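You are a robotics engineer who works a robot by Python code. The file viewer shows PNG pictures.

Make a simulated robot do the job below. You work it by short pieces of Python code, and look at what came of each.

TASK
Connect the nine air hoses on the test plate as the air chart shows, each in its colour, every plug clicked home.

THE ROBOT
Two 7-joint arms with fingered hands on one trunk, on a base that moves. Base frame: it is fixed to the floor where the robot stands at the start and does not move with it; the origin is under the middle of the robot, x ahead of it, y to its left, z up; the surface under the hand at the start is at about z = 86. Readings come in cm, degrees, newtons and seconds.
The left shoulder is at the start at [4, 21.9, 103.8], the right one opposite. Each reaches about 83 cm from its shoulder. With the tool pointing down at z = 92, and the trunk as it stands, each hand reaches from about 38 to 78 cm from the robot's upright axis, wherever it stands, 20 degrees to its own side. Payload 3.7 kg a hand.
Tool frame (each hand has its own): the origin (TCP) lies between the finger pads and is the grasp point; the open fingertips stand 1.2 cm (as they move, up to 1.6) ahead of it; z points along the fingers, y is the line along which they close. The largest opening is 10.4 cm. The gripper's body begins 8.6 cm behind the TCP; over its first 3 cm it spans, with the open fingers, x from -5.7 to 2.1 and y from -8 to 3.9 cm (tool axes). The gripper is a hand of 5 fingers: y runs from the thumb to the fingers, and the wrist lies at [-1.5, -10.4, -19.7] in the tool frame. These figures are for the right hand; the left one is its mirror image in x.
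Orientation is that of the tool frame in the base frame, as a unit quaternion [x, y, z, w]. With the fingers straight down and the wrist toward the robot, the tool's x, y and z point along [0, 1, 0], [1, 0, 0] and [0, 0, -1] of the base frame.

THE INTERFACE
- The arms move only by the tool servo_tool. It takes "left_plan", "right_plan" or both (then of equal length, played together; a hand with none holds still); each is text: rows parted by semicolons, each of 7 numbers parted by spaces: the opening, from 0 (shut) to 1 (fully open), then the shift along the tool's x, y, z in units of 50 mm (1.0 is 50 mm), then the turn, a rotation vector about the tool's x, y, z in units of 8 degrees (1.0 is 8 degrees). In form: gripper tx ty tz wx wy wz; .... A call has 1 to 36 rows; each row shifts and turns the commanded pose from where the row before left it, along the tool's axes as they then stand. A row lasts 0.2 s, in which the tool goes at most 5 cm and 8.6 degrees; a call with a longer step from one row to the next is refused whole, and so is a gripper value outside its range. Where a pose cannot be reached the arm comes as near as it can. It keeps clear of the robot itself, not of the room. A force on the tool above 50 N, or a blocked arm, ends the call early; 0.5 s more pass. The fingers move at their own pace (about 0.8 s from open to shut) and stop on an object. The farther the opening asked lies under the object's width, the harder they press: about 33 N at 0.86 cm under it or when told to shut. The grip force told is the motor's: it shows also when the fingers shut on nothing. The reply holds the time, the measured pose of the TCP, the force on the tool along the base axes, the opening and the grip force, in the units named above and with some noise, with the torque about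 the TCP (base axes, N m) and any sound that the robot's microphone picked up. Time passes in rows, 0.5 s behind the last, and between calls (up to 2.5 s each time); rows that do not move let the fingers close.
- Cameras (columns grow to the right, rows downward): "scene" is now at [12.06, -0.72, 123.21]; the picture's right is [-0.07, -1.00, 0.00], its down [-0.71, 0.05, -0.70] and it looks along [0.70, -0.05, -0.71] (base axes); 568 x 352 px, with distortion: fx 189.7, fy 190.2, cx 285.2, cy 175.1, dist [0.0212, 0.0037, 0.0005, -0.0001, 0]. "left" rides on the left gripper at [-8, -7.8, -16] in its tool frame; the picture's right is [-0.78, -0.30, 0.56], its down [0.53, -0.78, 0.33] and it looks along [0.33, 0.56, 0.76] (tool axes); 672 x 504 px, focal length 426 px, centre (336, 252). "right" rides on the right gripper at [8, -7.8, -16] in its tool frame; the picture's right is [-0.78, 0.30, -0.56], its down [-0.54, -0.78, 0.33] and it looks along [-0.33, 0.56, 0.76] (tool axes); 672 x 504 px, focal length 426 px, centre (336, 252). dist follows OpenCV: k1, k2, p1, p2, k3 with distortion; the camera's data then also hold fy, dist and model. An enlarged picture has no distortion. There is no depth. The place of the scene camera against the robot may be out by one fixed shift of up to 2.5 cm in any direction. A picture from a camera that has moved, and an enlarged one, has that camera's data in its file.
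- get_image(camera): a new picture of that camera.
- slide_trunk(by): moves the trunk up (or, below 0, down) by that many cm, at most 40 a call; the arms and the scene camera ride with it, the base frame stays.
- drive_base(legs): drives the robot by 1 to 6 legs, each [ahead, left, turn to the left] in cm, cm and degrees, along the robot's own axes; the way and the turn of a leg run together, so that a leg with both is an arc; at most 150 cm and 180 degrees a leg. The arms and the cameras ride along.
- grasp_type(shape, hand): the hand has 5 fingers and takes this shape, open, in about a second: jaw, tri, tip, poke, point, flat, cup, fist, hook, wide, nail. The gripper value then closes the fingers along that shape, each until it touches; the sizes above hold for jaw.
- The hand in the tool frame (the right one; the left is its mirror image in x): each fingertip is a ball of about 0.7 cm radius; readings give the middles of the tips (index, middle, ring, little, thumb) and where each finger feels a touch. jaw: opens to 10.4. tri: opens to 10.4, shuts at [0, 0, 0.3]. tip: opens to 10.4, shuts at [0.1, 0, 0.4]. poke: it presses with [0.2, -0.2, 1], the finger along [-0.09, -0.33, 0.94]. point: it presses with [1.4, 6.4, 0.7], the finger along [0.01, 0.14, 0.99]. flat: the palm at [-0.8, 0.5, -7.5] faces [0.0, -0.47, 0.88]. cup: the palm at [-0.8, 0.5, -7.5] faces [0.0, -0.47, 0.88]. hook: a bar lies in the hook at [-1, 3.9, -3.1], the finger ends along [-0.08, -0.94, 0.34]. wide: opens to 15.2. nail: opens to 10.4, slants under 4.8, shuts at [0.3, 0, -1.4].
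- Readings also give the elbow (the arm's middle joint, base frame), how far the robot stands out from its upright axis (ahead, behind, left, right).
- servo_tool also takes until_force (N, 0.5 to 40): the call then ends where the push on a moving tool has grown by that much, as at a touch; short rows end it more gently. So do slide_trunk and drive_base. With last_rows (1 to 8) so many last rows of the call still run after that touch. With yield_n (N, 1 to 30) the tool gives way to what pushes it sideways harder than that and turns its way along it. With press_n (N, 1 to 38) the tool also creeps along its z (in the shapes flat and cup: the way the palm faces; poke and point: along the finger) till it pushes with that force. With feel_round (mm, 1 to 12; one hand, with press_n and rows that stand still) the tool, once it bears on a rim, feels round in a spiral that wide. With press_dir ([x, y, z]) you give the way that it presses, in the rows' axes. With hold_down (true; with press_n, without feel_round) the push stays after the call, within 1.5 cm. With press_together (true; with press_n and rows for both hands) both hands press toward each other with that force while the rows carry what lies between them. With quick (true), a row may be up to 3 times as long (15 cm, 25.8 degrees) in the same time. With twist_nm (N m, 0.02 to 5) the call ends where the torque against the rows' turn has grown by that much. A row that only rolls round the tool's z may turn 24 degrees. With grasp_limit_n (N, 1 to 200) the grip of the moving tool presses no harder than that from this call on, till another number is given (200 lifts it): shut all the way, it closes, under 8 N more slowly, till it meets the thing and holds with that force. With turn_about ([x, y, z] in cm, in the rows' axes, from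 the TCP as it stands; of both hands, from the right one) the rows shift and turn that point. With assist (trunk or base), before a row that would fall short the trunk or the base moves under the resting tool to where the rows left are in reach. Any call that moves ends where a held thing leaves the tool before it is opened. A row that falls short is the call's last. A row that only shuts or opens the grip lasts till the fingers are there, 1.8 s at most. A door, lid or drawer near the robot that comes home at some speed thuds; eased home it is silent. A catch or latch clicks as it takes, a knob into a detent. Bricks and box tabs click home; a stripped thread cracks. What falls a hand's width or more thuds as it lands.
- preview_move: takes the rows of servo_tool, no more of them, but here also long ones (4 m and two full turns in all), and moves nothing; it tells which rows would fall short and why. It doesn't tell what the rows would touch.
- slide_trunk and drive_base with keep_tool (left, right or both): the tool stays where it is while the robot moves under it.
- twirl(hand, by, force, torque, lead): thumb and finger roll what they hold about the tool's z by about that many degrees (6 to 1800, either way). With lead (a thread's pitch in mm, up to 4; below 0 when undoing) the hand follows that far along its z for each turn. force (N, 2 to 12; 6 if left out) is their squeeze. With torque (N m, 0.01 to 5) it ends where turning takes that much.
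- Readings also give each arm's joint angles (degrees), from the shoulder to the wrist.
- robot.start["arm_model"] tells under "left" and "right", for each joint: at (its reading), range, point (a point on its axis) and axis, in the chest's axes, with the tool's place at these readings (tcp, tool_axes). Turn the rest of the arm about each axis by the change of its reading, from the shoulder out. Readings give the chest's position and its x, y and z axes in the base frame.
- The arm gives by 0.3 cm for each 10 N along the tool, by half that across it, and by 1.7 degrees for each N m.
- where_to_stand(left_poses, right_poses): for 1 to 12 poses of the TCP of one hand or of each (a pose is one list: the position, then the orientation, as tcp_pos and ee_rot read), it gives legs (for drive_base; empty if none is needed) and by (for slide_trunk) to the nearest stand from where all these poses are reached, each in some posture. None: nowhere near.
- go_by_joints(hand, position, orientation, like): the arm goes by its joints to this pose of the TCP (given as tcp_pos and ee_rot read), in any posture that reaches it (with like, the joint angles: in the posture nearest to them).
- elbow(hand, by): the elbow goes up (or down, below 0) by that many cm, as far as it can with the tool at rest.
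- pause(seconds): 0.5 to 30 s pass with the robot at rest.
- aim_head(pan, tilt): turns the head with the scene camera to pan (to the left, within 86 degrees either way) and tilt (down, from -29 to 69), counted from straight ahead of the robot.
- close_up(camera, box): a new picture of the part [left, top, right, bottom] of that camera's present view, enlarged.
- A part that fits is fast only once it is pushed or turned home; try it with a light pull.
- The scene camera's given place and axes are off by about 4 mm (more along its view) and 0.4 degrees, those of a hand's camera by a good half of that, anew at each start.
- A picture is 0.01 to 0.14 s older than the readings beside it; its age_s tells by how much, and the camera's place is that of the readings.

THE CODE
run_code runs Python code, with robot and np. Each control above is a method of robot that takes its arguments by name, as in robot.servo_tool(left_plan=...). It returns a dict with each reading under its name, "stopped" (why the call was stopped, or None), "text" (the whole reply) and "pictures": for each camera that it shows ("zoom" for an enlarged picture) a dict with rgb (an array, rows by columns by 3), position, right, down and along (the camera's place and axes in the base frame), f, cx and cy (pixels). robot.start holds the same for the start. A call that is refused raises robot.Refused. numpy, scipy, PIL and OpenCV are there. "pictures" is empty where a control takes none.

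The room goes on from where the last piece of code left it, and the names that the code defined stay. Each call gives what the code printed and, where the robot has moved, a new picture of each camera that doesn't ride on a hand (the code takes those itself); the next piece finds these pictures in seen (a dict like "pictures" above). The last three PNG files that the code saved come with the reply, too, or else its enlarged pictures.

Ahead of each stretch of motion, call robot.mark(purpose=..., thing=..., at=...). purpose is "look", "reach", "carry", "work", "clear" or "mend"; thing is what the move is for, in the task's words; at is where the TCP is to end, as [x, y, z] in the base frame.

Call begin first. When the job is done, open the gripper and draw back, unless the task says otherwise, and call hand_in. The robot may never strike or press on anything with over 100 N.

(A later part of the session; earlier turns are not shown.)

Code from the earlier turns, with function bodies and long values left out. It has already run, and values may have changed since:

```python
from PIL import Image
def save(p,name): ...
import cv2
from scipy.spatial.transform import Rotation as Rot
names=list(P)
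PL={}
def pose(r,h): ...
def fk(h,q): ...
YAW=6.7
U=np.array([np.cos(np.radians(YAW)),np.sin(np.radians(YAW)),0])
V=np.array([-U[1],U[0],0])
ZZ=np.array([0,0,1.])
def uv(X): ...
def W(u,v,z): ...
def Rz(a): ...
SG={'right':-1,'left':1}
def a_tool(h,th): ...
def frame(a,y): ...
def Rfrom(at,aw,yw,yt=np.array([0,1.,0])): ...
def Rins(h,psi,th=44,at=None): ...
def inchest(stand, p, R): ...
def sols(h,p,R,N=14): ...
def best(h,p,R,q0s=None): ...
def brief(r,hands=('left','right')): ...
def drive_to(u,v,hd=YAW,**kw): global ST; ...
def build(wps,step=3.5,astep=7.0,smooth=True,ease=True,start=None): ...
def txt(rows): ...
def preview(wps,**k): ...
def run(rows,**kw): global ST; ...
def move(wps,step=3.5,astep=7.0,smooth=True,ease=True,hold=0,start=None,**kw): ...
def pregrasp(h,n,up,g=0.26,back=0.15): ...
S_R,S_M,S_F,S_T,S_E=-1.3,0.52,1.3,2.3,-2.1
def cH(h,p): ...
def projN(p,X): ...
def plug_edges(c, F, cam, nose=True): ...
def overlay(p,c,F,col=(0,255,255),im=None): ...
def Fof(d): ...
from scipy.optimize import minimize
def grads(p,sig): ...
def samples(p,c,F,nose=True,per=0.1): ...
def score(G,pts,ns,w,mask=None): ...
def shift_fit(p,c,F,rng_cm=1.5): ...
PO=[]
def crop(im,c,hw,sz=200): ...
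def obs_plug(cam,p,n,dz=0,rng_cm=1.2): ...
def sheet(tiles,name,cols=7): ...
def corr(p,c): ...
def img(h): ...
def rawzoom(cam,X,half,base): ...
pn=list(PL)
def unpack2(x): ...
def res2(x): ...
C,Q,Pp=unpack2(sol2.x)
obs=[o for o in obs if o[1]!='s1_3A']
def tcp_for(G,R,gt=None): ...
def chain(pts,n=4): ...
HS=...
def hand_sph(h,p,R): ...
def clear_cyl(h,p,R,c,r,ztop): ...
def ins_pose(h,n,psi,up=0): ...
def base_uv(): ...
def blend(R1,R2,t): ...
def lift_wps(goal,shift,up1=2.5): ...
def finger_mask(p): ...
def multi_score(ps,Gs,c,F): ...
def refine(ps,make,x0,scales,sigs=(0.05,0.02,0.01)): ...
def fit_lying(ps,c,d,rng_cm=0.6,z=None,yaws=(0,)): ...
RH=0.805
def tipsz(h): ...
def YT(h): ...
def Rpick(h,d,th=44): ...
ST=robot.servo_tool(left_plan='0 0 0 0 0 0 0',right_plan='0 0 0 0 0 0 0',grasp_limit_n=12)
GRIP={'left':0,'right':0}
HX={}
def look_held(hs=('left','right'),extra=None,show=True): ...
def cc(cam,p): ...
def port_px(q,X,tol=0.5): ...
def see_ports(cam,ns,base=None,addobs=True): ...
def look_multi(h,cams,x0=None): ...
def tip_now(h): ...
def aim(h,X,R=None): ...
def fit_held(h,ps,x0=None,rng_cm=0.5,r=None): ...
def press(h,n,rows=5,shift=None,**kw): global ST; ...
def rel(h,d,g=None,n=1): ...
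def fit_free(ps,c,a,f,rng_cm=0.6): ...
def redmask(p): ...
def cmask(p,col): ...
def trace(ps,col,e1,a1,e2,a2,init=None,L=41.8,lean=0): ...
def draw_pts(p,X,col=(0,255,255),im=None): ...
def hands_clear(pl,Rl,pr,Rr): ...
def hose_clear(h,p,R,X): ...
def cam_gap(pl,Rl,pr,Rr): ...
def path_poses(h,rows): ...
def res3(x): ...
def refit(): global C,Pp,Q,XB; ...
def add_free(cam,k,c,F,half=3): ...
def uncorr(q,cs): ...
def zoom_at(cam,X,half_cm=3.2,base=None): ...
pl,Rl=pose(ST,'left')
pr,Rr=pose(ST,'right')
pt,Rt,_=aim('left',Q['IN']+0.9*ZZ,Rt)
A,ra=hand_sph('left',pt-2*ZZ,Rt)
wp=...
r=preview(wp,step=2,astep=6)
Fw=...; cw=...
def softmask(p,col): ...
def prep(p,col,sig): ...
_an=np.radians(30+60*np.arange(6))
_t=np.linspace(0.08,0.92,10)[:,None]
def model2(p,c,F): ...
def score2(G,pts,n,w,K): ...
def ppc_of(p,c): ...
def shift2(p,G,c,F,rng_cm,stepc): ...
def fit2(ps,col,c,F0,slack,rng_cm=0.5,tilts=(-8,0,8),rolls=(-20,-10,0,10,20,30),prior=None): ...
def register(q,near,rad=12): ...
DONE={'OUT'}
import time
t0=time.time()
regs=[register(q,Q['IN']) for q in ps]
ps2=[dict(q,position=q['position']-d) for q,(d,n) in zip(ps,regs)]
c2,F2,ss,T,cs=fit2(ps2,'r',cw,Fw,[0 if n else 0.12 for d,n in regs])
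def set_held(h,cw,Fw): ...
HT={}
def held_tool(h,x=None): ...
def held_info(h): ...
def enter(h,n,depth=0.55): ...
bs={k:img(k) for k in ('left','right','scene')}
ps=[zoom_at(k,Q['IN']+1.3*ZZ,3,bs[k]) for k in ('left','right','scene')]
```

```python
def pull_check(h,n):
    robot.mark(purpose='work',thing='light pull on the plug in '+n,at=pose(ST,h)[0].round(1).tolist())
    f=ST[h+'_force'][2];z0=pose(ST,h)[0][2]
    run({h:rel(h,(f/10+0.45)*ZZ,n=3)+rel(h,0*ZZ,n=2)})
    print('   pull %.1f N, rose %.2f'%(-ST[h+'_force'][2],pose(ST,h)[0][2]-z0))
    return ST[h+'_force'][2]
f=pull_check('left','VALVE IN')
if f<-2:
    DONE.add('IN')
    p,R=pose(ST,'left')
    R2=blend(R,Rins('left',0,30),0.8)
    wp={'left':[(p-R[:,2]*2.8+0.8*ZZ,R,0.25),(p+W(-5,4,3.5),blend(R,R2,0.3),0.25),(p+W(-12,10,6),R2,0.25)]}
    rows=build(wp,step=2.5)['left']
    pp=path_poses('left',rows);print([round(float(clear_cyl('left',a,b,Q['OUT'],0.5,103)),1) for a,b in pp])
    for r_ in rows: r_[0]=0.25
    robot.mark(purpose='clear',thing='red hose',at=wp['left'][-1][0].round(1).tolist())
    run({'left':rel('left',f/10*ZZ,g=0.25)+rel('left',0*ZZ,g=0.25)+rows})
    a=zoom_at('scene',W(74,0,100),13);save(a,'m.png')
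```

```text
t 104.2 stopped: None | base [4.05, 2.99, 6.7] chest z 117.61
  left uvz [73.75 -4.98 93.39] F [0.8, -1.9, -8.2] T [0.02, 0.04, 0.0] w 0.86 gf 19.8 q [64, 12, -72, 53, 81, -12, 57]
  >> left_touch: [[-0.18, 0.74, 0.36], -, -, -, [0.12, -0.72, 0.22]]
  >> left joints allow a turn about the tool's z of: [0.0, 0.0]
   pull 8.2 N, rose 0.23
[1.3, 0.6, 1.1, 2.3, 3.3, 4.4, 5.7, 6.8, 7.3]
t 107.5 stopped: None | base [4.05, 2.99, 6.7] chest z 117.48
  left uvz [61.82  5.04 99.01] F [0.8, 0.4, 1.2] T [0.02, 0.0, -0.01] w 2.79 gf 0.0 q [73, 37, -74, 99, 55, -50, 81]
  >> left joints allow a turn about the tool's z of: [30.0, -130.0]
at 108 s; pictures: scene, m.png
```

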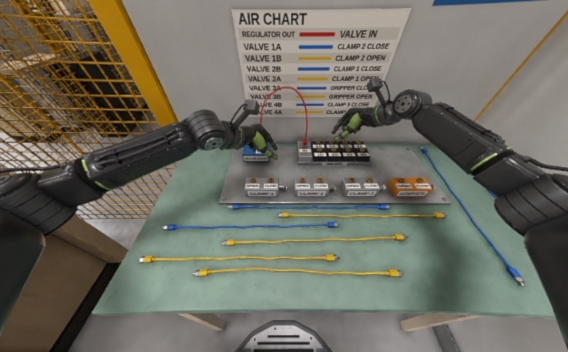

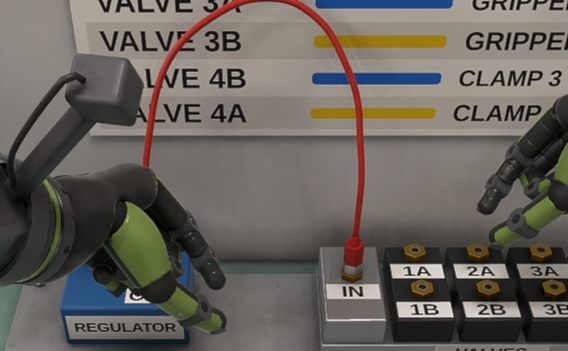

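```python
def side_views(h,name):
    p,R=pose(ST,h);bs={k:img(k) for k in ('scene',h)}
    a=zoom_at('scene',p-R[:,2]*1.0,4.0,bs['scene']);b=zoom_at(h,p-R[:,2]*0.5,3.5,bs[h]);T=[]
    for q in (a,b):
        im=np.ascontiguousarray(q['rgb']).copy()
        for t in np.array(ST[h+'_fingertips'])[[0,4]]:
            X=p+R@t;cv2.circle(im,tuple(projN(q,X).round().astype(int)),int(0.7*ppc_of(q,X)),(0,255,255),1)
        T.append(cv2.resize(im,(int(im.shape[1]*504/im.shape[0]),504)))
    return np.hstack(T)
v1=side_views('right','a');print(ST['right_fingertips'])
robot.mark(purpose='reach',thing='yellow hose plugs',at=PL['y4R'][0].round(1).tolist())
ST=robot.grasp_type(shape='nail',hand='right');print(ST['right_fingertips'])
GRIP['right']=0.24
run({'right':rel('right',0*ZZ,n=3)});print(ST['right_fingertips'])
v2=side_views('right','b')
Image.fromarray(np.vstack([v1,v2])).save('m.png')
```

```text
[[-0.1, 2.05, 0.37], [-0.9, -0.36, -4.58], [-2.49, -0.7, -5.54], [-3.67, -0.77, -6.21], [0.07, -2.11, 0.29]]
[[-0.05, 5.81, 0.22], [-0.9, -0.36, -4.58], [-2.49, -0.7, -5.54], [-3.67, -0.77, -6.21], [-0.02, -5.86, 0.17]]
t 110.7 stopped: None | base [4.05, 2.99, 6.7] chest z 117.48
  right uvz [ 71.12 -15.35  98.72] F [-0.1, -0.8, 0.5] T [0.04, 0.01, 0.02] w 2.56 gf 0.2 q [73, 39, -65, 66, 90, -50, 31]
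  >> right joints allow a turn about the tool's z of: [80.0, -50.0]
[[0.25, 1.86, -1.43], [-0.9, -0.36, -4.58], [-2.49, -0.7, -5.54], [-3.67, -0.77, -6.21], [0.18, -2.08, -1.5]]
at 111 s; pictures: scene, m.png
```

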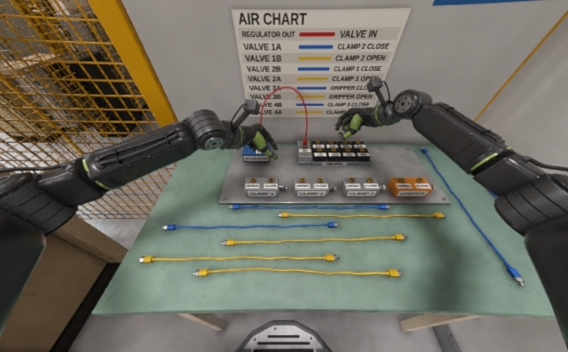

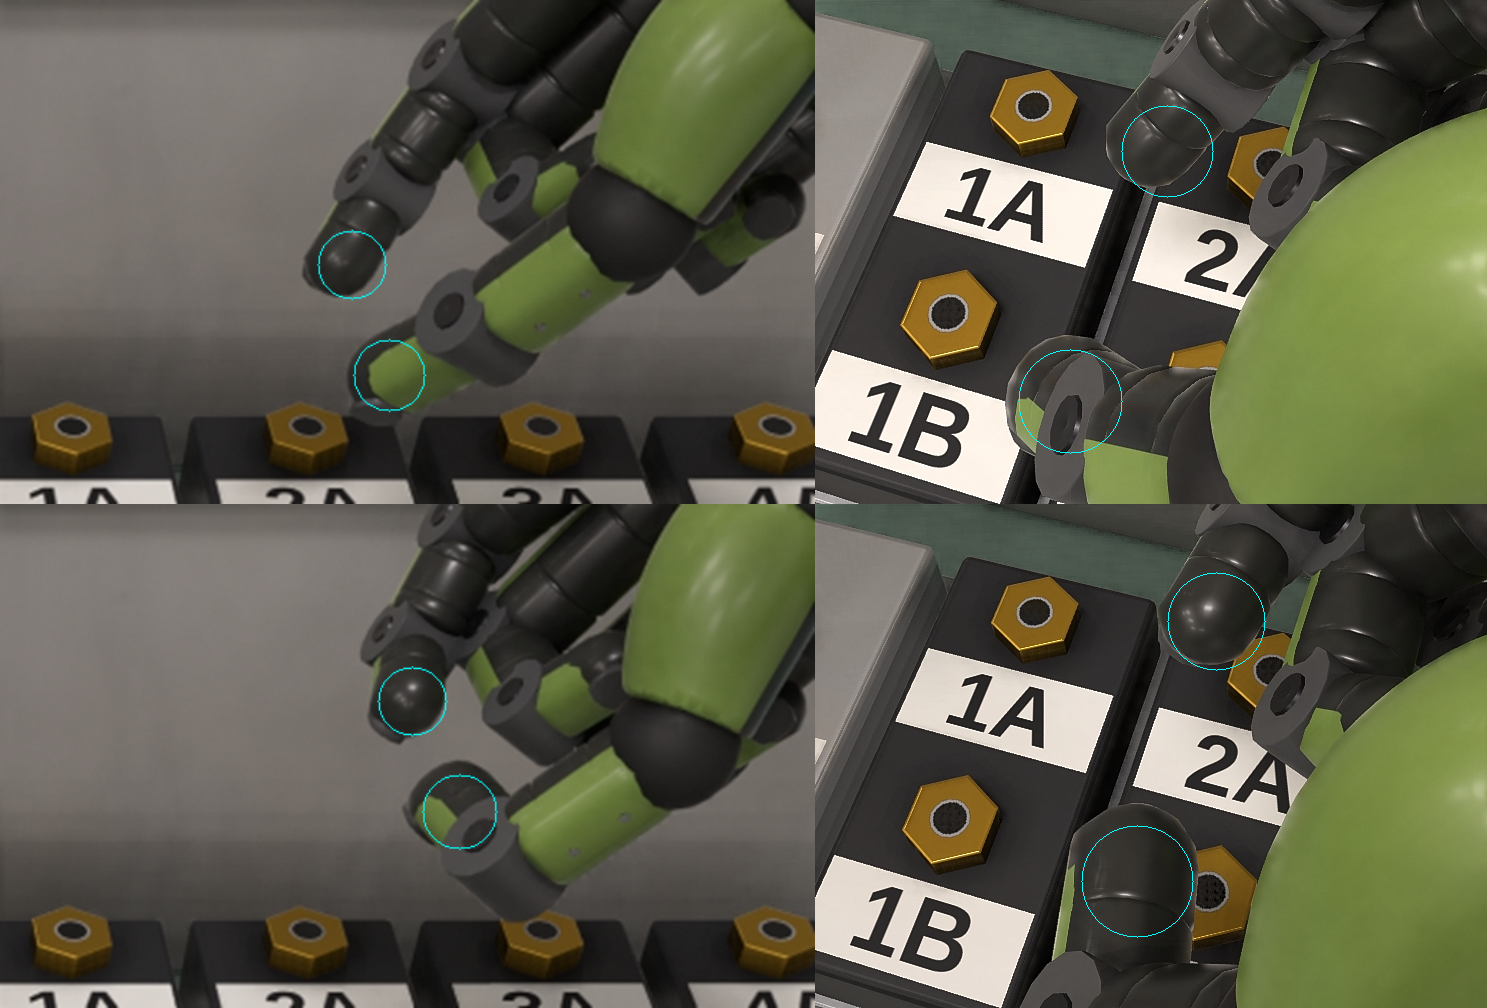

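```python
for th in (38,35,33):
  for d in (54,58,62):
    R=Rpick('right',-V,th);p=tcp_for(W(31.7,-24,86.75),R)
    s=best('right',*inchest((31.7-d,-1,YAW,117.6),p,R),[[86,24,-115,95,34,-100,68],[100,22,-130,90,45,-95,75]])
    Rl=Rpick('left',V,th);pl=tcp_for(W(31.7,22,86.75),Rl);A,ra=hand_sph('right',p,R)
    print(th,d,[(round(m),q.round().astype(int).tolist()) for m,q in s],'gap %.1f cam %.1f'%(cam_gap(pl,Rl,p,R),A[-5,2]-86))
# calibration from the seated plugs
bs={k:img(k) for k in ('left','right','scene')}
T=[]
for cam,n in (('right','IN'),('scene','IN'),('left','IN'),('left','OUT'),('right','OUT')):
    q=zoom_at(cam,Q[n]+1.3*ZZ,3,bs[cam])
    if q is None: continue
    G=prep(q,'r',max(0.02*ppc_of(q,Q[n]),0.8));bst=max(((shift2(q,G,Q[n]+1.3*ZZ,frame(-ZZ,Rz(ro)@U),0.3,0.03),ro) for ro in range(0,60,3)),key=lambda t:t[0][1])
    (c2,s),ro=bst;print(cam,n,uv(c2-Q[n]-1.3*ZZ),'%.1f'%s,ro)
    T.append(crop(overlay(q,c2,frame(-ZZ,Rz(ro)@U)),projN(q,c2),3*ppc_of(q,c2),400))
sheet(T,'m.png',4)
see_ports('right',['1A','1B','2A','2B'],bs['right']);see_ports('left',['1A','1B','2A','2B','C2O','C1C'],bs['left']);see_ports('scene',['1A','1B','2B','4B','C2O','C2C','GO'],bs['scene'])
```

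```text
38 54 [(16, [94, 16, -131, 94, 42, -93, 77]), (16, [85, 22, -118, 94, 31, -99, 68])] gap -0.7 cam 4.3
38 58 [(22, [85, 19, -117, 84, 31, -93, 63]), (16, [93, 14, -131, 84, 42, -87, 71])] gap -0.7 cam 4.3
38 62 [(28, [84, 16, -116, 72, 32, -87, 58]), (17, [91, 11, -130, 72, 43, -82, 65])] gap -0.7 cam 4.3
35 54 [(15, [93, 14, -132, 92, 42, -95, 76]), (14, [85, 20, -119, 92, 31, -101, 67])] gap -2.3 cam 3.3
35 58 [(20, [84, 18, -118, 82, 31, -95, 62]), (15, [92, 12, -132, 82, 42, -89, 70])] gap -2.3 cam 3.3
35 62 [(27, [83, 14, -117, 70, 32, -88, 58]), (16, [90, 9, -131, 70, 43, -83, 64])] gap -2.3 cam 3.3
33 54 [(14, [93, 13, -133, 91, 42, -96, 75]), (13, [84, 19, -120, 91, 31, -102, 66])] gap -3.4 cam 2.6
33 58 [(19, [84, 16, -119, 81, 31, -96, 62]), (15, [92, 11, -132, 81, 42, -90, 70])] gap -3.4 cam 2.6
33 62 [(26, [83, 13, -118, 69, 31, -89, 57]), (15, [90, 8, -132, 69, 43, -84, 64])] gap -3.4 cam 2.6
right IN [-0.06  0.11 -0.01] 4.7 39
scene IN [-0.04  0.   -0.04] 3.8 33
left IN [-0.13  0.07 -0.11] 4.7 39
left OUT [ 0.04  0.3  -0.05] 0.1 24
right {'1A': [0.05, 0.03], '1B': [0.06, 0.02]}
left {'1A': [-0.17, 0.16], '1B': [-0.1, 0.15], '2A': [-0.18, 0.19], '2B': [-0.14, 0.18], 'C2O': [-0.04, 0.12], 'C1C': [-0.03, 0.09]}
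scene {'1A': [0.02, 0.0], '1B': [0.05, 0.0], '2B': [0.03, -0.0], '4B': [0.01, 0.0], 'C2O': [-0.0, -0.0], 'C2C': [0.01, 0.01], 'GO': [-0.01, 0.01]}
at 111 s; pictures: m.png
```

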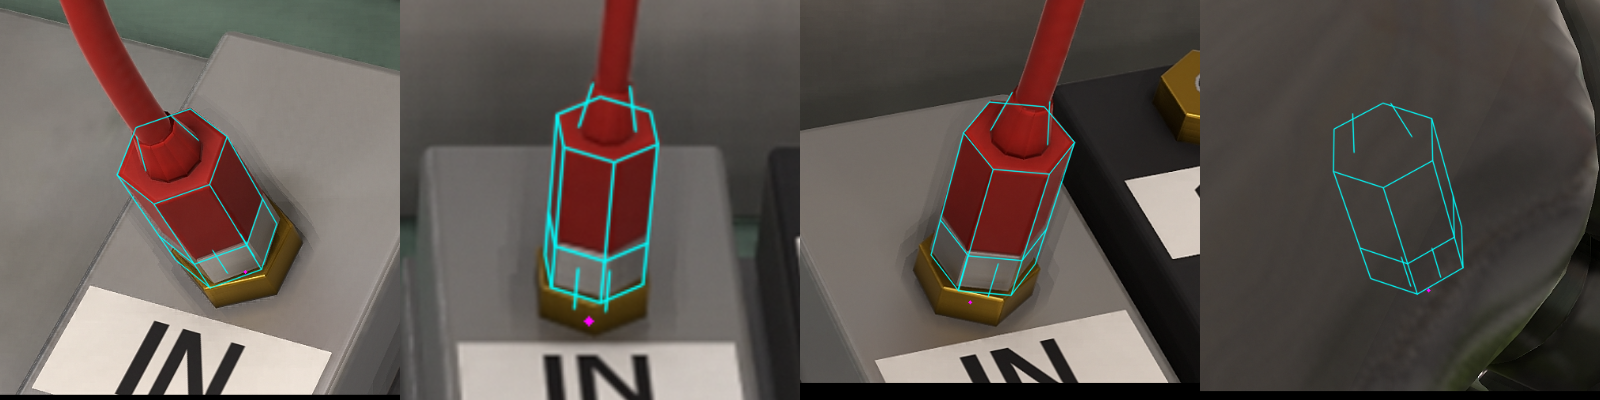

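```python
HS=np.vstack([HS[:-9],HS[-5:]]) if len(HS)>60 and abs(HS[-6,2]+24.1)<0.01 else HS
print(HS[-8:])
s=refit()
for n in pn:
    if n[0]!='r': PL[n]=(Pp[n],PL[n][1])
AZ=86.69;TH=36
robot.mark(purpose='reach',thing='yellow hose plugs',at=PL['y4R'][0].round(1).tolist())
ST=robot.grasp_type(shape='tip',hand='right');GRIP['right']=1.0
drive_to(-25,-1)
def pregrasp(h,n,up,g=0.25,back=0.1):
    c,d=PL[n];R=Rpick(h,d,TH);return (tcp_for(c-back*d+ZZ*up,R),R,g)
wp={'left':[pregrasp('left','y4L',2.5)],'right':[pregrasp('right','y4R',2.5)]}
wp={h:[(pose(ST,h)[0]*0.3+0.7*wp[h][0][0]+2*ZZ,blend(pose(ST,h)[1],wp[h][0][1],0.65),0.25)]+wp[h] for h in wp}
r=preview({h:wp[h]+[pregrasp(h,n,0)] for h,n in (('left','y4L'),('right','y4R'))})
```

```text
[[ -1.5   -8.13 -16.77   4.3 ]
 [ -1.5   -9.27 -18.23   4.4 ]
 [ -1.5  -10.4  -19.7    4.5 ]
 [  8.5   -8.6  -17.1    2.  ]
 [  8.    -8.4  -17.     1.  ]
 [  6.    -9.27 -18.     1.  ]
 [  4.   -10.13 -19.     1.  ]
 [  2.   -11.   -20.     1.  ]]
{'L': array([-0.27, -0.18,  0.25, -0.23,  0.18,  0.08]), 'R': array([ 0.03,  0.21,  0.25, -0.05,  0.11, -0.11]), 'S': array([ 0.04, -0.34,  0.3 , -0.47,  0.1 , -0.04,  0.16, -0.53, -1.06])} rms 0.93 [91.62 86.68]
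t 114.5 stopped: None | base [-24.6, -3.24, 6.5] chest z 117.61
  left uvz [32.18  1.4  99.  ] F [0.0, 0.0, -0.4] T [0.0, 0.0, 0.01] w 2.79 gf 0.1 q [73, 37, -74, 99, 55, -50, 81]
  right uvz [ 41.48 -18.91  98.7 ] F [0.7, -0.3, -1.1] T [-0.01, -0.01, 0.02] w 9.69 gf 0.0 q [73, 39, -65, 66, 90, -50, 31]
  base uv [-24.81  -0.35   0.  ]
16 rows: every row is in reach
left fingertips at the last pose, as now bent (base frame): [[31.1, 25.6, 86.8], [29.0, 21.7, 90.3], [28.6, 21.9, 92.2], [28.3, 22.0, 93.4], [27.1, 25.0, 86.6]]
right fingertips at the last pose, as now bent (base frame): [[40.0, -19.4, 87.0], [33.3, -16.6, 90.3], [32.9, -17.0, 92.0], [32.8, -17.1, 93.4], [28.5, -20.7, 86.4]]
at 115 s; pictures: scene
```

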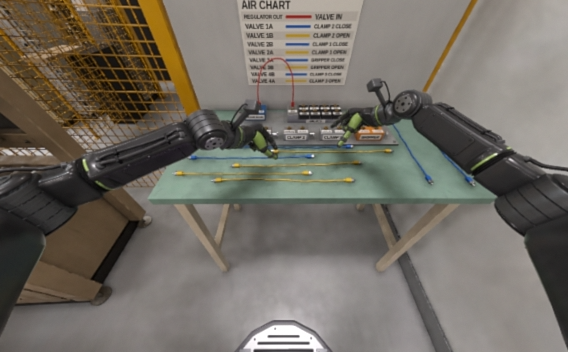

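```python
for i,o in enumerate(obs):
    rr=s.fun[2*i:2*i+2]
    if np.abs(rr).max()>1.8: print(i,o[:3],rr)
print([(i,PO[i][0],PO[i][2],s.fun[2*len(obs)+2*i:2*len(obs)+2*i+2]) for i in range(len(PO)) if np.abs(s.fun[2*len(obs)+2*i:2*len(obs)+2*i+2]).max()>1.8])
move(wp,step=3,astep=7)
def see_lying(hn,col):
    bs={h:img(h) for h in hn};zs={h:zoom_at(h,PL[n][0],2.6,bs[h]) for h,n in hn.items()};T=[]
    for h,n in hn.items():
        q=zs[h];c,d=PL[n]
        # position across the view from the picture, height and direction checked freely
        c1,d1,sc=fit_lying([q],c,d,0.5,yaws=(-3,0,3))
        c2,F2,ss,T2,_=fit2([q],col,c1,Fof(d1),[0],0.2,tilts=(0,),rolls=(0,))
        print(h,n,'was',uv(c),'on table',uv(c1),'yaw %.1f (was %.1f)'%(np.degrees(np.arctan2(d1[1],d1[0])),np.degrees(np.arctan2(d[1],d[0]))),'%.2f'%sc,'| free',uv(c2),uv(F2[:,0]),ss)
        T.append(overlay(q,c1,Fof(d1)));SEEN[n]=(c1,d1,c2,q)
    Image.fromarray(np.hstack(T)).save('m.png')
SEEN={}
see_lying({'left':'y4L','right':'y4R'},'y')
```

```text
61 ('R', 'o12', '1B') [-6.98  0.67]
62 ('L', 'o13', '1B') [-2.43  1.7 ]
63 ('R', 'o14', '1B') [ 2.29 -8.85]
66 ('L', 'o17', '1A') [-0.05 -3.11]
67 ('L', 'o18', '1B') [ 0.66 -2.85]
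[]
t 121.3 stopped: None | base [-24.6, -3.24, 6.5] chest z 117.6
  left uvz [32.04 21.48 89.38] F [0.3, 0.1, -0.2] T [-0.01, -0.01, 0.0] w 2.79 gf 0.0 q [84, 20, -112, 87, 29, -100, 60]
  right uvz [ 31.78 -23.79  89.22] F [-0.4, -0.1, -0.3] T [0.05, 0.0, -0.02] w 2.49 gf 0.0 q [81, 22, -108, 88, 25, -101, 56]
  >> left joints allow a turn about the tool's z of: [120.0, -70.0]
  >> right joints allow a turn about the tool's z of: [90.0, -120.0]
   err left [ 0.23  0.1  -0.01] deg 0.3
   err right [ 0.07 -0.04 -0.17] deg 0.2
left y4L was [31.79 21.76 86.68] on table [31.89 21.65 86.69] yaw 101.4 (was 97.7) 0.67 | free [32.14 22.32 86.48] [-0.12  0.99 -0.01] [6.4]
right y4R was [ 31.7  -24.13  86.68] on table [ 31.85 -24.47  86.69] yaw -83.6 (was -83.3) 0.62 | free [ 31.83 -24.36  86.72] [ 0.01 -1.    0.01] [6.1]
at 121 s; pictures: scene, m.png
```

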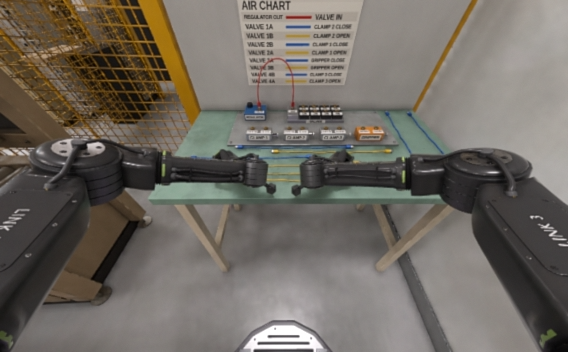

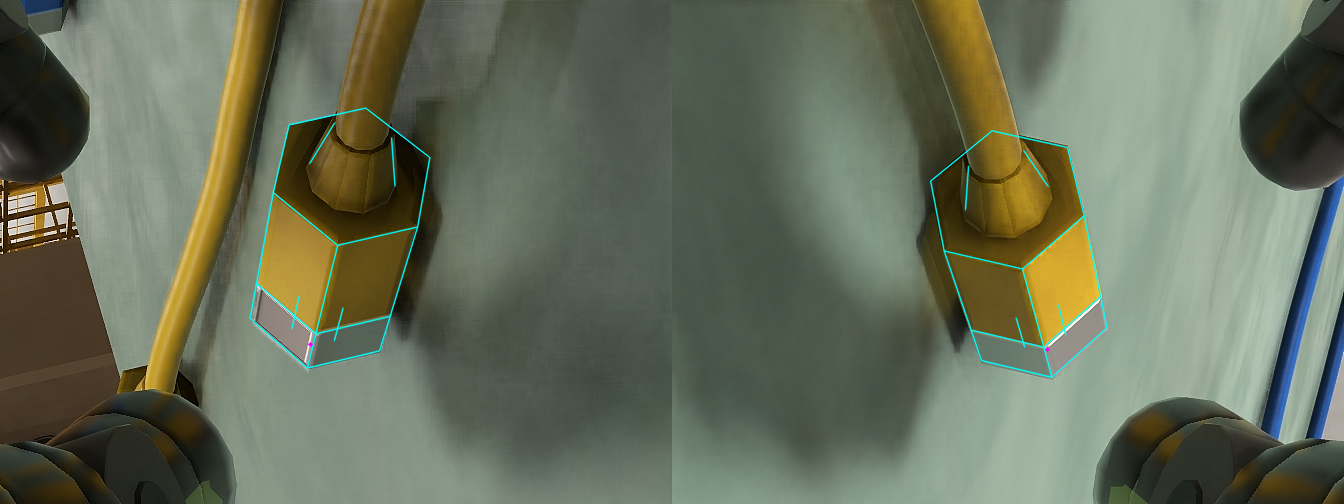

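```python
def on_ray(n):
    c1,d1,c2,q=SEEN[n];c,d=PL[n];o=q['position'];rd=c1-o
    X=o+rd*((c-o)@d)/(rd@d);X=0.8*X+0.2*c1
    dd=d+d1;dd/=np.linalg.norm(dd);return X,dd
def down(hn,dz=-0.25):
    for h,n in hn.items(): PL[n]=on_ray(n);print(n,uv(PL[n][0]))
    wp={h:[pregrasp(h,n,dz,g=GRIP[h])] for h,n in hn.items()}
    move(wp,step=0.9,hold=1)
    for h in hn: print(h,*tipsz(h))
hn={'left':'y4L','right':'y4R'}
down(hn)
bs={h:img(h) for h in hn};zs={h:zoom_at(h,PL[n][0],3,bs[h]) for h,n in hn.items()};T=[]
for h,n in hn.items():
    c,d=PL[n];q=zs[h];c2,sc=shift2(q,prep(q,'y',1.5),c,Fof(d),0.4,0.02);p,R=pose(ST,h)
    print(h,uv(c2-c),'in tool',R.T@(c2-p));T.append(overlay(q,c2,Fof(d)))
Image.fromarray(np.hstack(T)).save('m.png')
```

```text
y4L [31.93 21.74 86.66]
y4R [ 31.74 -24.2   86.77]
t 123.0 stopped: None | base [-24.6, -3.24, 6.5] chest z 117.72
  left uvz [31.85 21.2  86.91] F [0.2, -0.7, 4.9] T [0.05, 0.14, 0.01] w 2.66 gf 0.0 q [81, 18, -112, 82, 28, -100, 61]
  right uvz [ 31.7  -23.76  86.92] F [-0.5, 0.4, 2.7] T [-0.04, 0.08, 0.0] w 2.58 gf 0.1 q [78, 21, -108, 85, 23, -99, 58]
  >> left_touch: [-, -, -, -, [0.0, -2.45, 1.2]]
  >> right_touch: [-, -, -, -, [0.11, -2.42, 1.22]]
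  >> left joints allow a turn about the tool's z of: [120.0, -70.0]
  >> right joints allow a turn about the tool's z of: [80.0, -120.0]
   err left [-0.11 -0.16  0.29] deg 0.2
   err right [-0.05  0.06  0.2 ] deg 0.2
left [[-0.09  2.03  0.36]
 [ 0.3  -2.    0.34]] [[33.88 21.54 86.74]
 [29.83 21.55 86.84]]
right [[-0.03  2.    0.38]
 [-0.17 -2.02  0.29]] [[ 33.71 -24.09  86.85]
 [ 29.69 -24.09  86.76]]
left [ 0.03 -0.01  0.05] in tool [0.15 0.12 0.54]
right [0.09 0.06 0.02] in tool [-0.11  0.11  0.39]
at 123 s; pictures: scene, m.png
```

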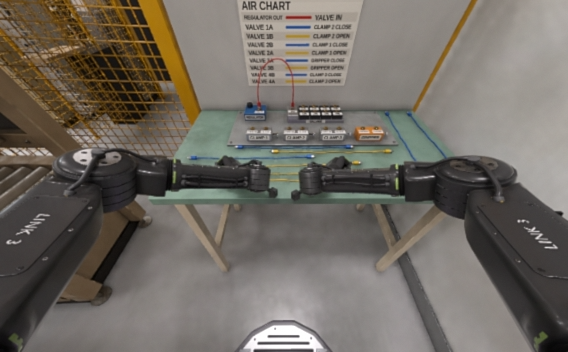

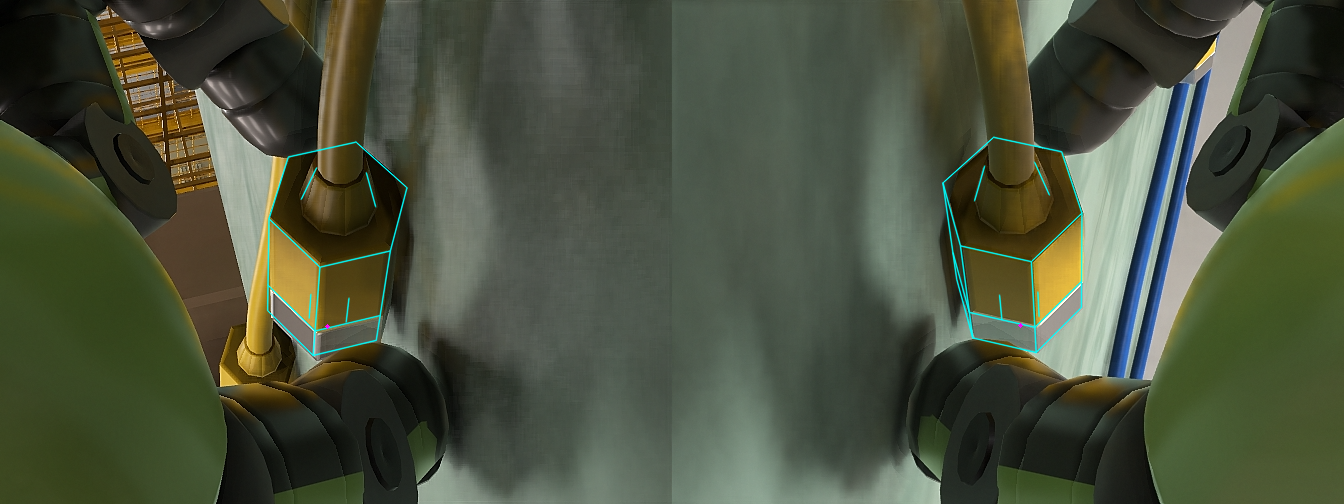

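```python
def look_own(hs,col,name='held.png',tilts=(-6,0,6),rolls=(-20,-10,0,10,20,30)):
    bs={h:img(h) for h in hs};zs={}
    for h in hs: p,R=pose(ST,h);zs[h]=zoom_at(h,p+R@HT[h][0],2.8,bs[h])
    T=[]
    for h in hs:
        p,R=pose(ST,h);c,F=HT[h];tips=np.array(ST[h+'_fingertips'])[[0,4]].mean(0);a0=F[:,0];al=(c-tips)@a0
        def prior(cw,Fm):
            ct=R.T@(cw-p);return 0.15*(((ct-tips)@a0-al)/0.12)**2
        c2,F2,ss,T2,_=fit2([zs[h]],col,p+R@c,R@F,[0],0.45,tilts=tilts,rolls=rolls,prior=prior)
        set_held(h,c2,F2);f=HT[h][1];roll=np.degrees(np.arctan2(-f[1,2],f[1,1]));roll=(roll+30)%60-30
        print(h,held_info(h),'roll %.0f'%roll,ss);T+=T2
    sheet(T,name,len(T))
def pinch(hn,lim=12):
    global ST
    ST=robot.servo_tool(**{h+'_plan':'0 0 0 0 0 0 0' for h in hn},grasp_limit_n=lim)
    for h,n in hn.items(): GRIP[h]=0;set_held(h,PL[n][0],Fof(PL[n][1]))
    brief(ST,list(hn))
    for h in hn: print(h,tipsz(h)[0].tolist())
pinch(hn)
wp={h:[(pose(ST,h)[0]+ZZ*2.2-0.3*PL[n][1],None,0)] for h,n in hn.items()}
robot.mark(purpose='carry',thing='yellow hose for VALVE 1B and CLAMP 2 OPEN',at=(Q['1B']+1.5*ZZ).round(1).tolist())
move(wp,step=0.9)
look_own(list(hn),'y')
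```

```text
t 124.1 stopped: None | base [-24.6, -3.24, 6.5] chest z 117.72
  left uvz [31.9  21.23 86.87] F [1.6, -0.4, 4.7] T [0.07, -0.06, 0.0] w 0.82 gf 10.0 q [81, 18, -112, 82, 28, -100, 61]
  right uvz [ 31.78 -23.63  86.94] F [-0.2, 0.3, 3.2] T [-0.01, -0.03, 0.01] w 1.11 gf 12.0 q [78, 21, -108, 85, 23, -99, 58]
  >> left_touch: [[-0.25, 1.44, 1.04], -, -, -, [0.07, -1.3, 0.79]]
  >> right_touch: [[0.19, 0.76, 0.61], -, -, -, [0.02, -0.97, 0.42]]
  >> left joints allow a turn about the tool's z of: [120.0, -70.0]
  >> right joints allow a turn about the tool's z of: [80.0, -120.0]
left [[0.04, 1.26, 0.52], [0.18, -1.47, 0.27]]
right [[0.14, 1.11, 0.41], [-0.18, -1.51, 0.2]]
t 125.4 stopped: None | base [-24.6, -3.24, 6.5] chest z 117.72
  left uvz [31.84 21.09 88.87] F [0.9, 0.4, 0.6] T [-0.01, 0.03, 0.0] w 0.91 gf 5.3 q [84, 19, -112, 84, 30, -101, 60]
  right uvz [ 31.67 -23.26  88.94] F [0.5, -0.8, 0.5] T [-0.02, -0.01, -0.01] w 1.01 gf 5.5 q [81, 22, -108, 87, 25, -101, 57]
  >> left_touch: [[0.07, 0.69, 0.32], -, -, -, [-0.16, -0.99, 0.32]]
  >> right_touch: [[-0.01, 0.7, 0.27], -, -, -, [0.02, -1.03, 0.41]]
  >> left joints allow a turn about the tool's z of: [120.0, -80.0]
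  >> right joints allow a turn about the tool's z of: [80.0, -120.0]
   err left [-0.07  0.16 -0.2 ] 
   err right [-0.11  0.07 -0.2 ] 
left theta 38 side -3 | n-off plug 0.41 tips [0.34 0.1 ] | along 0.28 y 0.10 roll -9 [4.4]
right theta 37 side 1 | n-off plug 0.38 tips [0.37 0.14] | along 0.35 y -0.01 roll 9 [4.6]
at 125 s; pictures: scene, held.png
```

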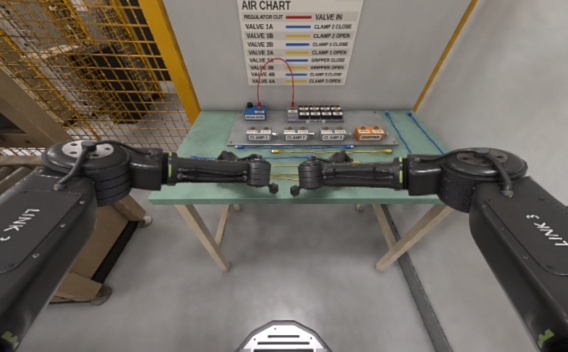

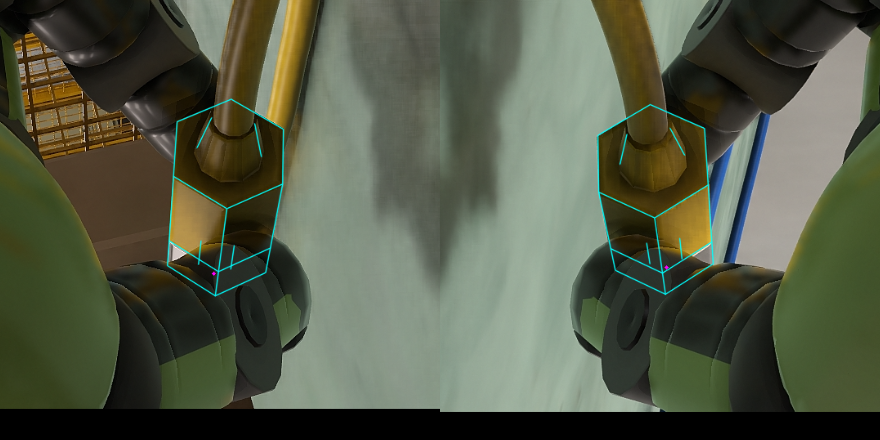

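```python
def goal_pose(h,n,psi,up):
    c,F=HT[h];R=Rfrom(F[:,0],-ZZ,Rz(psi)@U);return Q[n]+up*ZZ-R@(c+S_T*F[:,0]),R
def margin(h,stand,p,R,q0s=None):
    s=best(h,*inchest(stand,p,R),q0s or [[72,27,-68,60,88,-45,35],[68,25,-73,80,23,-62,116],[60,10,-60,70,0,-85,135]])
    s=[t for t in s if t[1][1]>5]
    return (s[0][0],s[0][1]) if s else (-99,None)
def scan_stands(goals,us,vs,hd=YAW):
    for u_ in us:
        print(u_,[(v_,[round(margin(h,(u_,v_,hd,117.6),*g)[0]) for h,g in goals]) for v_ in vs])
goal={'left':goal_pose('left','C2O',55,2.3),'right':goal_pose('right','1B',0,2.3)}
scan_stands(list(goal.items()),(0,3,6),(-2,-8,-14))
print(cam_gap(*goal['left'],*goal['right']))
def lift_wps(goal,shift,up1=1.5,f=0.45):
    wp={}
    for h,(p2,R2) in goal.items():
        p,R=pose(ST,h);p2=p2-shift;a=R@HT[h][1][:,0]
        mid=p+(p2-p)*0.33;mid[2]=max(p[2]+(p2[2]-p[2])*0.85,p[2]+up1+2)
        wp[h]=[(p+ZZ*up1-0.4*a,R,0),(mid,blend(R,R2,f),0),(p2,R2,0)]
    return wp
b=base_uv();tgt=(3,-8)
wp=lift_wps(goal,W(tgt[0]-b[0],tgt[1]-b[1],0))
r=preview(wp,step=2.5,astep=6.5)
```

```text
0 [(-2, [11, 44]), (-8, [13, 38]), (-14, [18, 30])]
3 [(-2, [6, 52]), (-8, [8, 45]), (-14, [13, 37])]
6 [(-2, [1, 57]), (-8, [3, 50]), (-14, [8, 42])]
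12.575775399141058
18 rows: every row is in reach
left fingertips at the last pose, as now bent (base frame): [[29.2, 8.4, 96.6], [24.3, 9.1, 100.8], [22.7, 9.6, 100.2], [21.6, 10.1, 99.9], [27.7, 6.2, 96.4]]
right fingertips at the last pose, as now bent (base frame): [[45.3, 1.9, 96.6], [44.7, -2.7, 101.1], [44.5, -4.5, 100.6], [44.6, -5.7, 100.3], [42.7, 1.3, 96.6]]
at 125 s; pictures: scene
```

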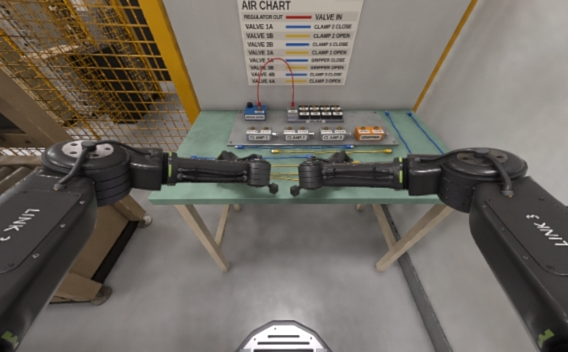

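```python
goal={'left':goal_pose('left','C2O',42,2.3),'right':goal_pose('right','1B',0,2.3)}
tgt=(1,-10)
print([margin(h,(*tgt,YAW,117.6),*g) for h,g in goal.items()])
wp=lift_wps(goal,W(tgt[0]-b[0],tgt[1]-b[1],0))
r=preview(wp,step=2.5,astep=6.5)
def measure(h,n,col,cams=None,name='m.png',rng_cm=0.5,rolls=(-10,0,10),ports=True):
    o='left' if h=='right' else 'right'
    cams=cams or [h,'scene',o];p,R=pose(ST,h);c,F=HT[h];cw=p+R@c
    bs={k:img(k) for k in cams};ps=[];pz=[];used=[]
    for k in cams:
        q=zoom_at(k,cw-0.6*ZZ,3.0,bs[k])
        if q is None: continue
        cand=sorted([m for m in names if m not in DONE],key=lambda m:np.linalg.norm(Q[m]-Q[n]))[:5]
        zz=[(m,zoom_at(k,Q[m],1.6,bs[k])) for m in cand] if ports else []
        ps.append(q);pz.append([t for t in zz if t[1] is not None]);used.append(k)
    P2=[];sl=[];U2=[]
    for q,zz,k in zip(ps,pz,used):
        if (softmask(q,col)>0.5).mean()<0.004: continue
        ds=[];ws=[]
        for m,z in zz:
            px=port_px(z,Q[m])
            if px is not None:
                e=px-projN(z,Q[m]);ds.append((z['right']*e[0]+z['down']*e[1])/ppc_of(z,Q[m]));ws.append(1/(3+np.linalg.norm(Q[m]-Q[n]))**2)
        d=np.average(ds,0,ws) if ds else np.zeros(3)
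        P2.append(dict(q,position=q['position']-d));sl.append(0 if ds else 0.12);U2.append('%s:%d %.2f'%(k,len(ds),np.linalg.norm(d)))
    tips=np.array(ST[h+'_fingertips'])[[0,4]].mean(0);a0=F[:,0];al=(c-tips)@a0
    def prior(cw,Fm):
        ct=R.T@(cw-p);return 0.15*(((ct-tips)@a0-al)/0.2)**2
    c2,F2,ss,T,_=fit2(P2,col,cw,R@F,sl,rng_cm,tilts=(-6,0,6),rolls=rolls,prior=prior)
    set_held(h,c2,F2);f=HT[h][1];roll=(np.degrees(np.arctan2(-f[1,2],f[1,1]))+30)%60-30
    print(h,U2,ss,held_info(h),'roll %.0f'%roll,'| axis',uv(F2[:,0]),'tip-port',uv(c2+S_T*F2[:,0]-Q[n]))
    for t,q in zip(T,P2):
        hw=3*ppc_of(q,c2);e=(projN(q,Q[n])-projN(q,c2+0.6*F2[:,0]))*220/hw+220
        if np.abs(e).max()<1000: cv2.drawMarker(t,tuple(e.round().astype(int)),(0,255,0),0,8,1)
    sheet(T,name,3);return T
if 'every row is in reach' in r['text']:
    move(wp,step=2.5,astep=6.5)
    if not ST['stopped']:
        drive_to(*tgt)
        if not ST['stopped']:
            T1=measure('right','1B','y');T2=measure('left','C2O','y',name='m2.png')
```

```text
[(np.float64(26.82583392374596), array([ 66.1 ,  31.61, -75.16, 112.5 ,  19.63, -88.17, 127.56])), (np.float64(38.178051115481836), array([ 79.06,  15.18, -77.35,  48.53,  83.69, -41.07,  41.56]))]
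17 rows: every row is in reach
left fingertips at the last pose, as now bent (base frame): [[31.1, 10.5, 96.6], [26.5, 12.2, 100.8], [25.1, 13.2, 100.2], [24.1, 13.9, 99.9], [29.2, 8.7, 96.4]]
right fingertips at the last pose, as now bent (base frame): [[47.0, 4.1, 96.7], [46.4, -0.4, 101.1], [46.2, -2.2, 100.6], [46.3, -3.5, 100.3], [44.4, 3.6, 96.7]]
t 130.0 stopped: None | base [-24.6, -3.24, 6.5] chest z 117.53
  left uvz [30.91  6.26 96.79] F [0.5, -0.1, 0.0] T [0.0, -0.02, -0.01] w 1.02 gf 5.7 q [69, 33, -78, 113, 21, -87, 130]
  right uvz [46.15 -1.79 96.96] F [-0.2, -0.3, 0.1] T [0.01, 0.0, -0.01] w 0.93 gf 5.8 q [75, 12, -64, 46, 73, -47, 39]
  >> left_touch: [[0.09, 0.71, 0.29], -, -, -, [0.09, -0.82, 0.38]]
  >> right_touch: [[0.0, 0.6, 0.37], -, -, -, [0.07, -1.02, 0.44]]
  >> left joints allow a turn about the tool's z of: [360.0, -70.0]
  >> right joints allow a turn about the tool's z of: [40.0, -30.0]
   err left [-0.09 -0.05  0.02] deg 0.2
   err right [-0.03 -0.17  0.12] deg 0.2
t 133.1 stopped: None | base [1.84, -10.36, 6.6] chest z 117.51
  left uvz [56.72 -3.23 96.77] F [-0.5, 0.3, 0.1] T [0.03, -0.02, -0.01] w 1.03 gf 5.1 q [69, 33, -78, 113, 21, -87, 130]
  right uvz [ 71.89 -11.23  96.9 ] F [0.5, 0.1, -1.2] T [0.02, -0.01, 0.0] w 0.93 gf 5.6 q [75, 12, -64, 46, 73, -47, 39]
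  >> left_touch: [[-0.01, 0.7, 0.28], -, -, -, [-0.05, -0.8, 0.28]]
  >> right_touch: [[-0.05, 0.62, 0.33], -, -, -, [0.08, -1.01, 0.38]]
  base uv [  0.62 -10.5    0.  ]
right ['right:0 0.00', 'scene:4 0.01', 'left:3 0.11'] [4.7, 3.5, 6.4] theta 34 side 3 | n-off plug 0.27 tips [ 0.36 -0.02] | along 0.17 y 0.18 roll 7 | axis [ 0.03  0.05 -1.  ] tip-port [0.15 0.06 2.52]
left ['left:1 0.17', 'scene:3 0.02'] [4.4, 1.6] theta 29 side 3 | n-off plug 0.28 tips [ 0.33 -0.07] | along 0.19 y 0.22 roll -14 | axis [ 0.18 -0.05 -0.98] tip-port [0.39 0.11 2.43]
at 137 s; pictures: scene, m.png, m2.png
```

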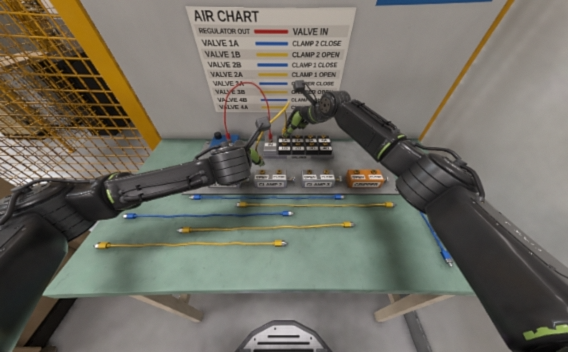

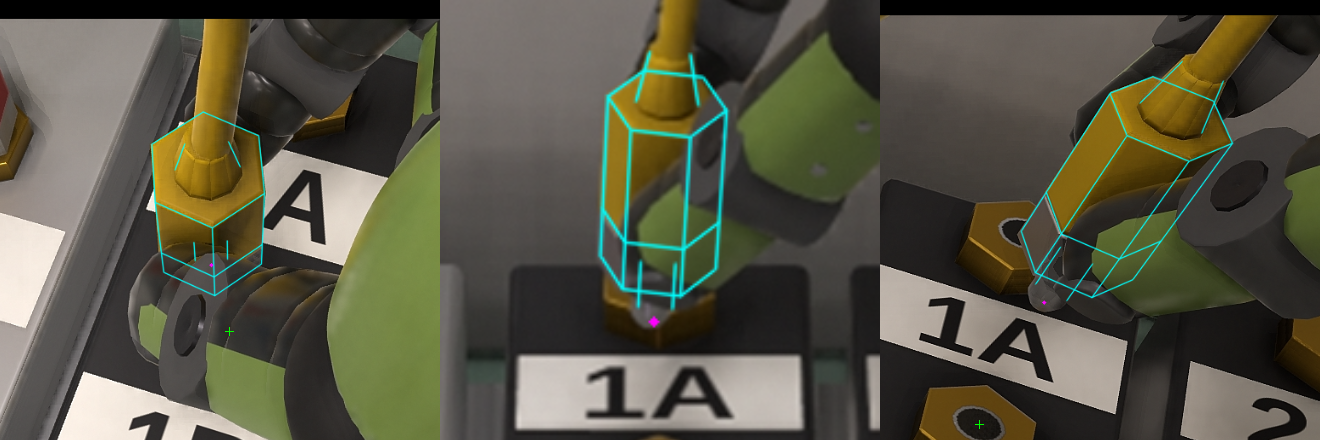

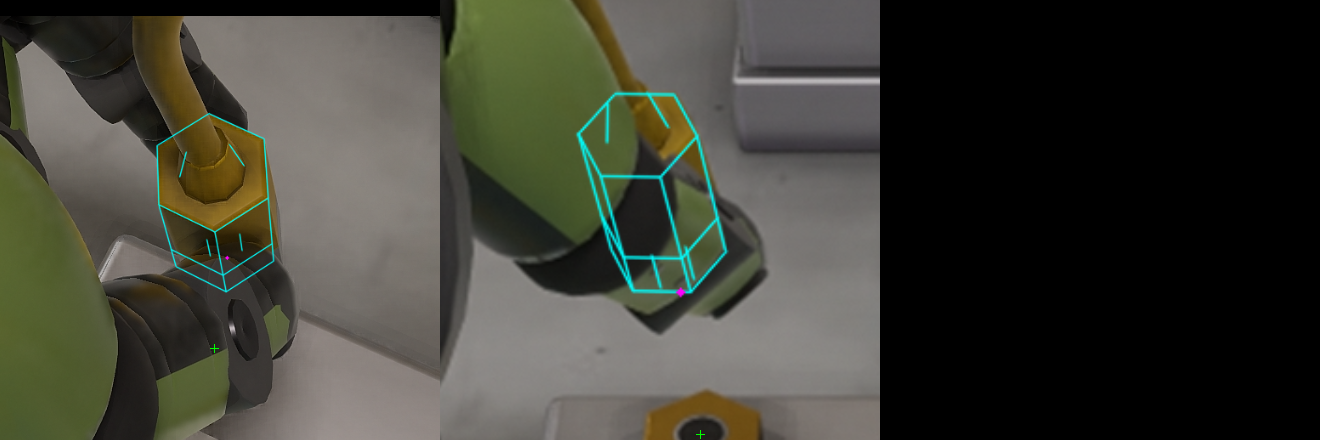

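```python
def seat(h,n,label):
    robot.mark(purpose='work',thing=label,at=aim(h,Q[n]-ZZ)[0].round(1).tolist())
    if not enter(h,n): print('NOT IN');return False
    press(h,18,6,grasp_limit_n=20);print('   tip-port',uv(tip_now(h)[0]-Q[n]))
    return 'snap' in ST['text']
def shots(h,n,name='m.png'):
    o='left' if h=='right' else 'right';T=[]
    for k in (h,'scene',o):
        q=zoom_at(k,Q[n]+1.3*ZZ,3)
        if q is not None: T.append(crop(np.asarray(q['rgb']),projN(q,Q[n]+ZZ),3*ppc_of(q,Q[n]),440))
    sheet(T,name,3)
ok=seat('right','1B','yellow plug into VALVE 1B')
if ok:
    f=pull_check('right','VALVE 1B')
shots('right','1B')
T2=measure('left','C2O','y',cams=['left'],name='m2.png')
```

```text
t 138.2 stopped: None | base [1.84, -10.36, 6.6] chest z 117.51
  right uvz [ 71.92 -11.05  94.89] F [0.2, 0.3, 0.0] T [0.05, 0.03, 0.05] w 0.93 gf 5.4 q [74, 10, -64, 43, 72, -47, 38]
  >> left_touch: [[0.13, 0.67, 0.44], -, -, -, [0.15, -0.69, 0.27]]
  >> right_touch: [[-0.05, 0.6, 0.23], -, -, -, [0.02, -1.0, 0.38]]
  >> right joints allow a turn about the tool's z of: [40.0, -30.0]
   err right [0.11 0.11 0.19] deg 0.2
   tip-port [0.12 0.11 0.49]
t 140.2 stopped: stopped in row 4 (right hand): the force on the tool changed by as much as was asked; the commanded pose now lies on the row's line, as far along as the tool got | base [1.84, -10.36, 6.6] chest z 117.51
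  right uvz [ 71.72 -11.28  94.15] F [0.4, 0.5, 2.0] T [0.02, 0.01, -0.01] w 1.07 gf 9.9 q [74, 10, -64, 42, 72, -47, 37]
  >> left_touch: [[0.11, 0.73, 0.36], -, -, -, [0.15, -0.84, 0.36]]
  >> right_touch: [[-0.07, 0.63, 0.34], -, -, -, [0.02, -0.87, 0.3]]
  >> right joints allow a turn about the tool's z of: [40.0, -30.0]
  >> stopped in row 4 (right hand): the force on the tool changed by as much as was asked; the commanded pose now lies on the row's line, as far along as the tool got
   err right [-0.09 -0.11  0.3 ] deg 0.3
   tip-port [-0.1  -0.11 -0.25]
t 141.9 stopped: None | base [1.84, -10.36, 6.6] chest z 117.57
  right uvz [ 72.   -11.22  93.51] F [1.7, -1.3, 12.5] T [0.01, -0.03, -0.02] w 0.92 gf 19.7 q [73, 9, -64, 41, 73, -46, 35]
  >> left_touch: [[0.17, 0.74, 0.38], -, -, -, [0.15, -0.76, 0.34]]
  >> right_touch: [[0.05, 0.62, 0.31], -, -, -, [0.0, -0.78, 0.19]]
  >> right joints allow a turn about the tool's z of: [40.0, -20.0]
   moved [ 0.28  0.06 -0.64]
   tip-port [ 0.2  -0.03 -0.89]
left ['left:1 0.17'] [4.4] theta 23 side 0 | n-off plug 0.26 tips [ 0.29 -0.09] | along 0.16 y 0.13 roll -17 | axis [ 0.21 -0.16 -0.96] tip-port [ 0.44 -0.2   2.49]
at 143 s; pictures: scene, m.png, m2.png
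```

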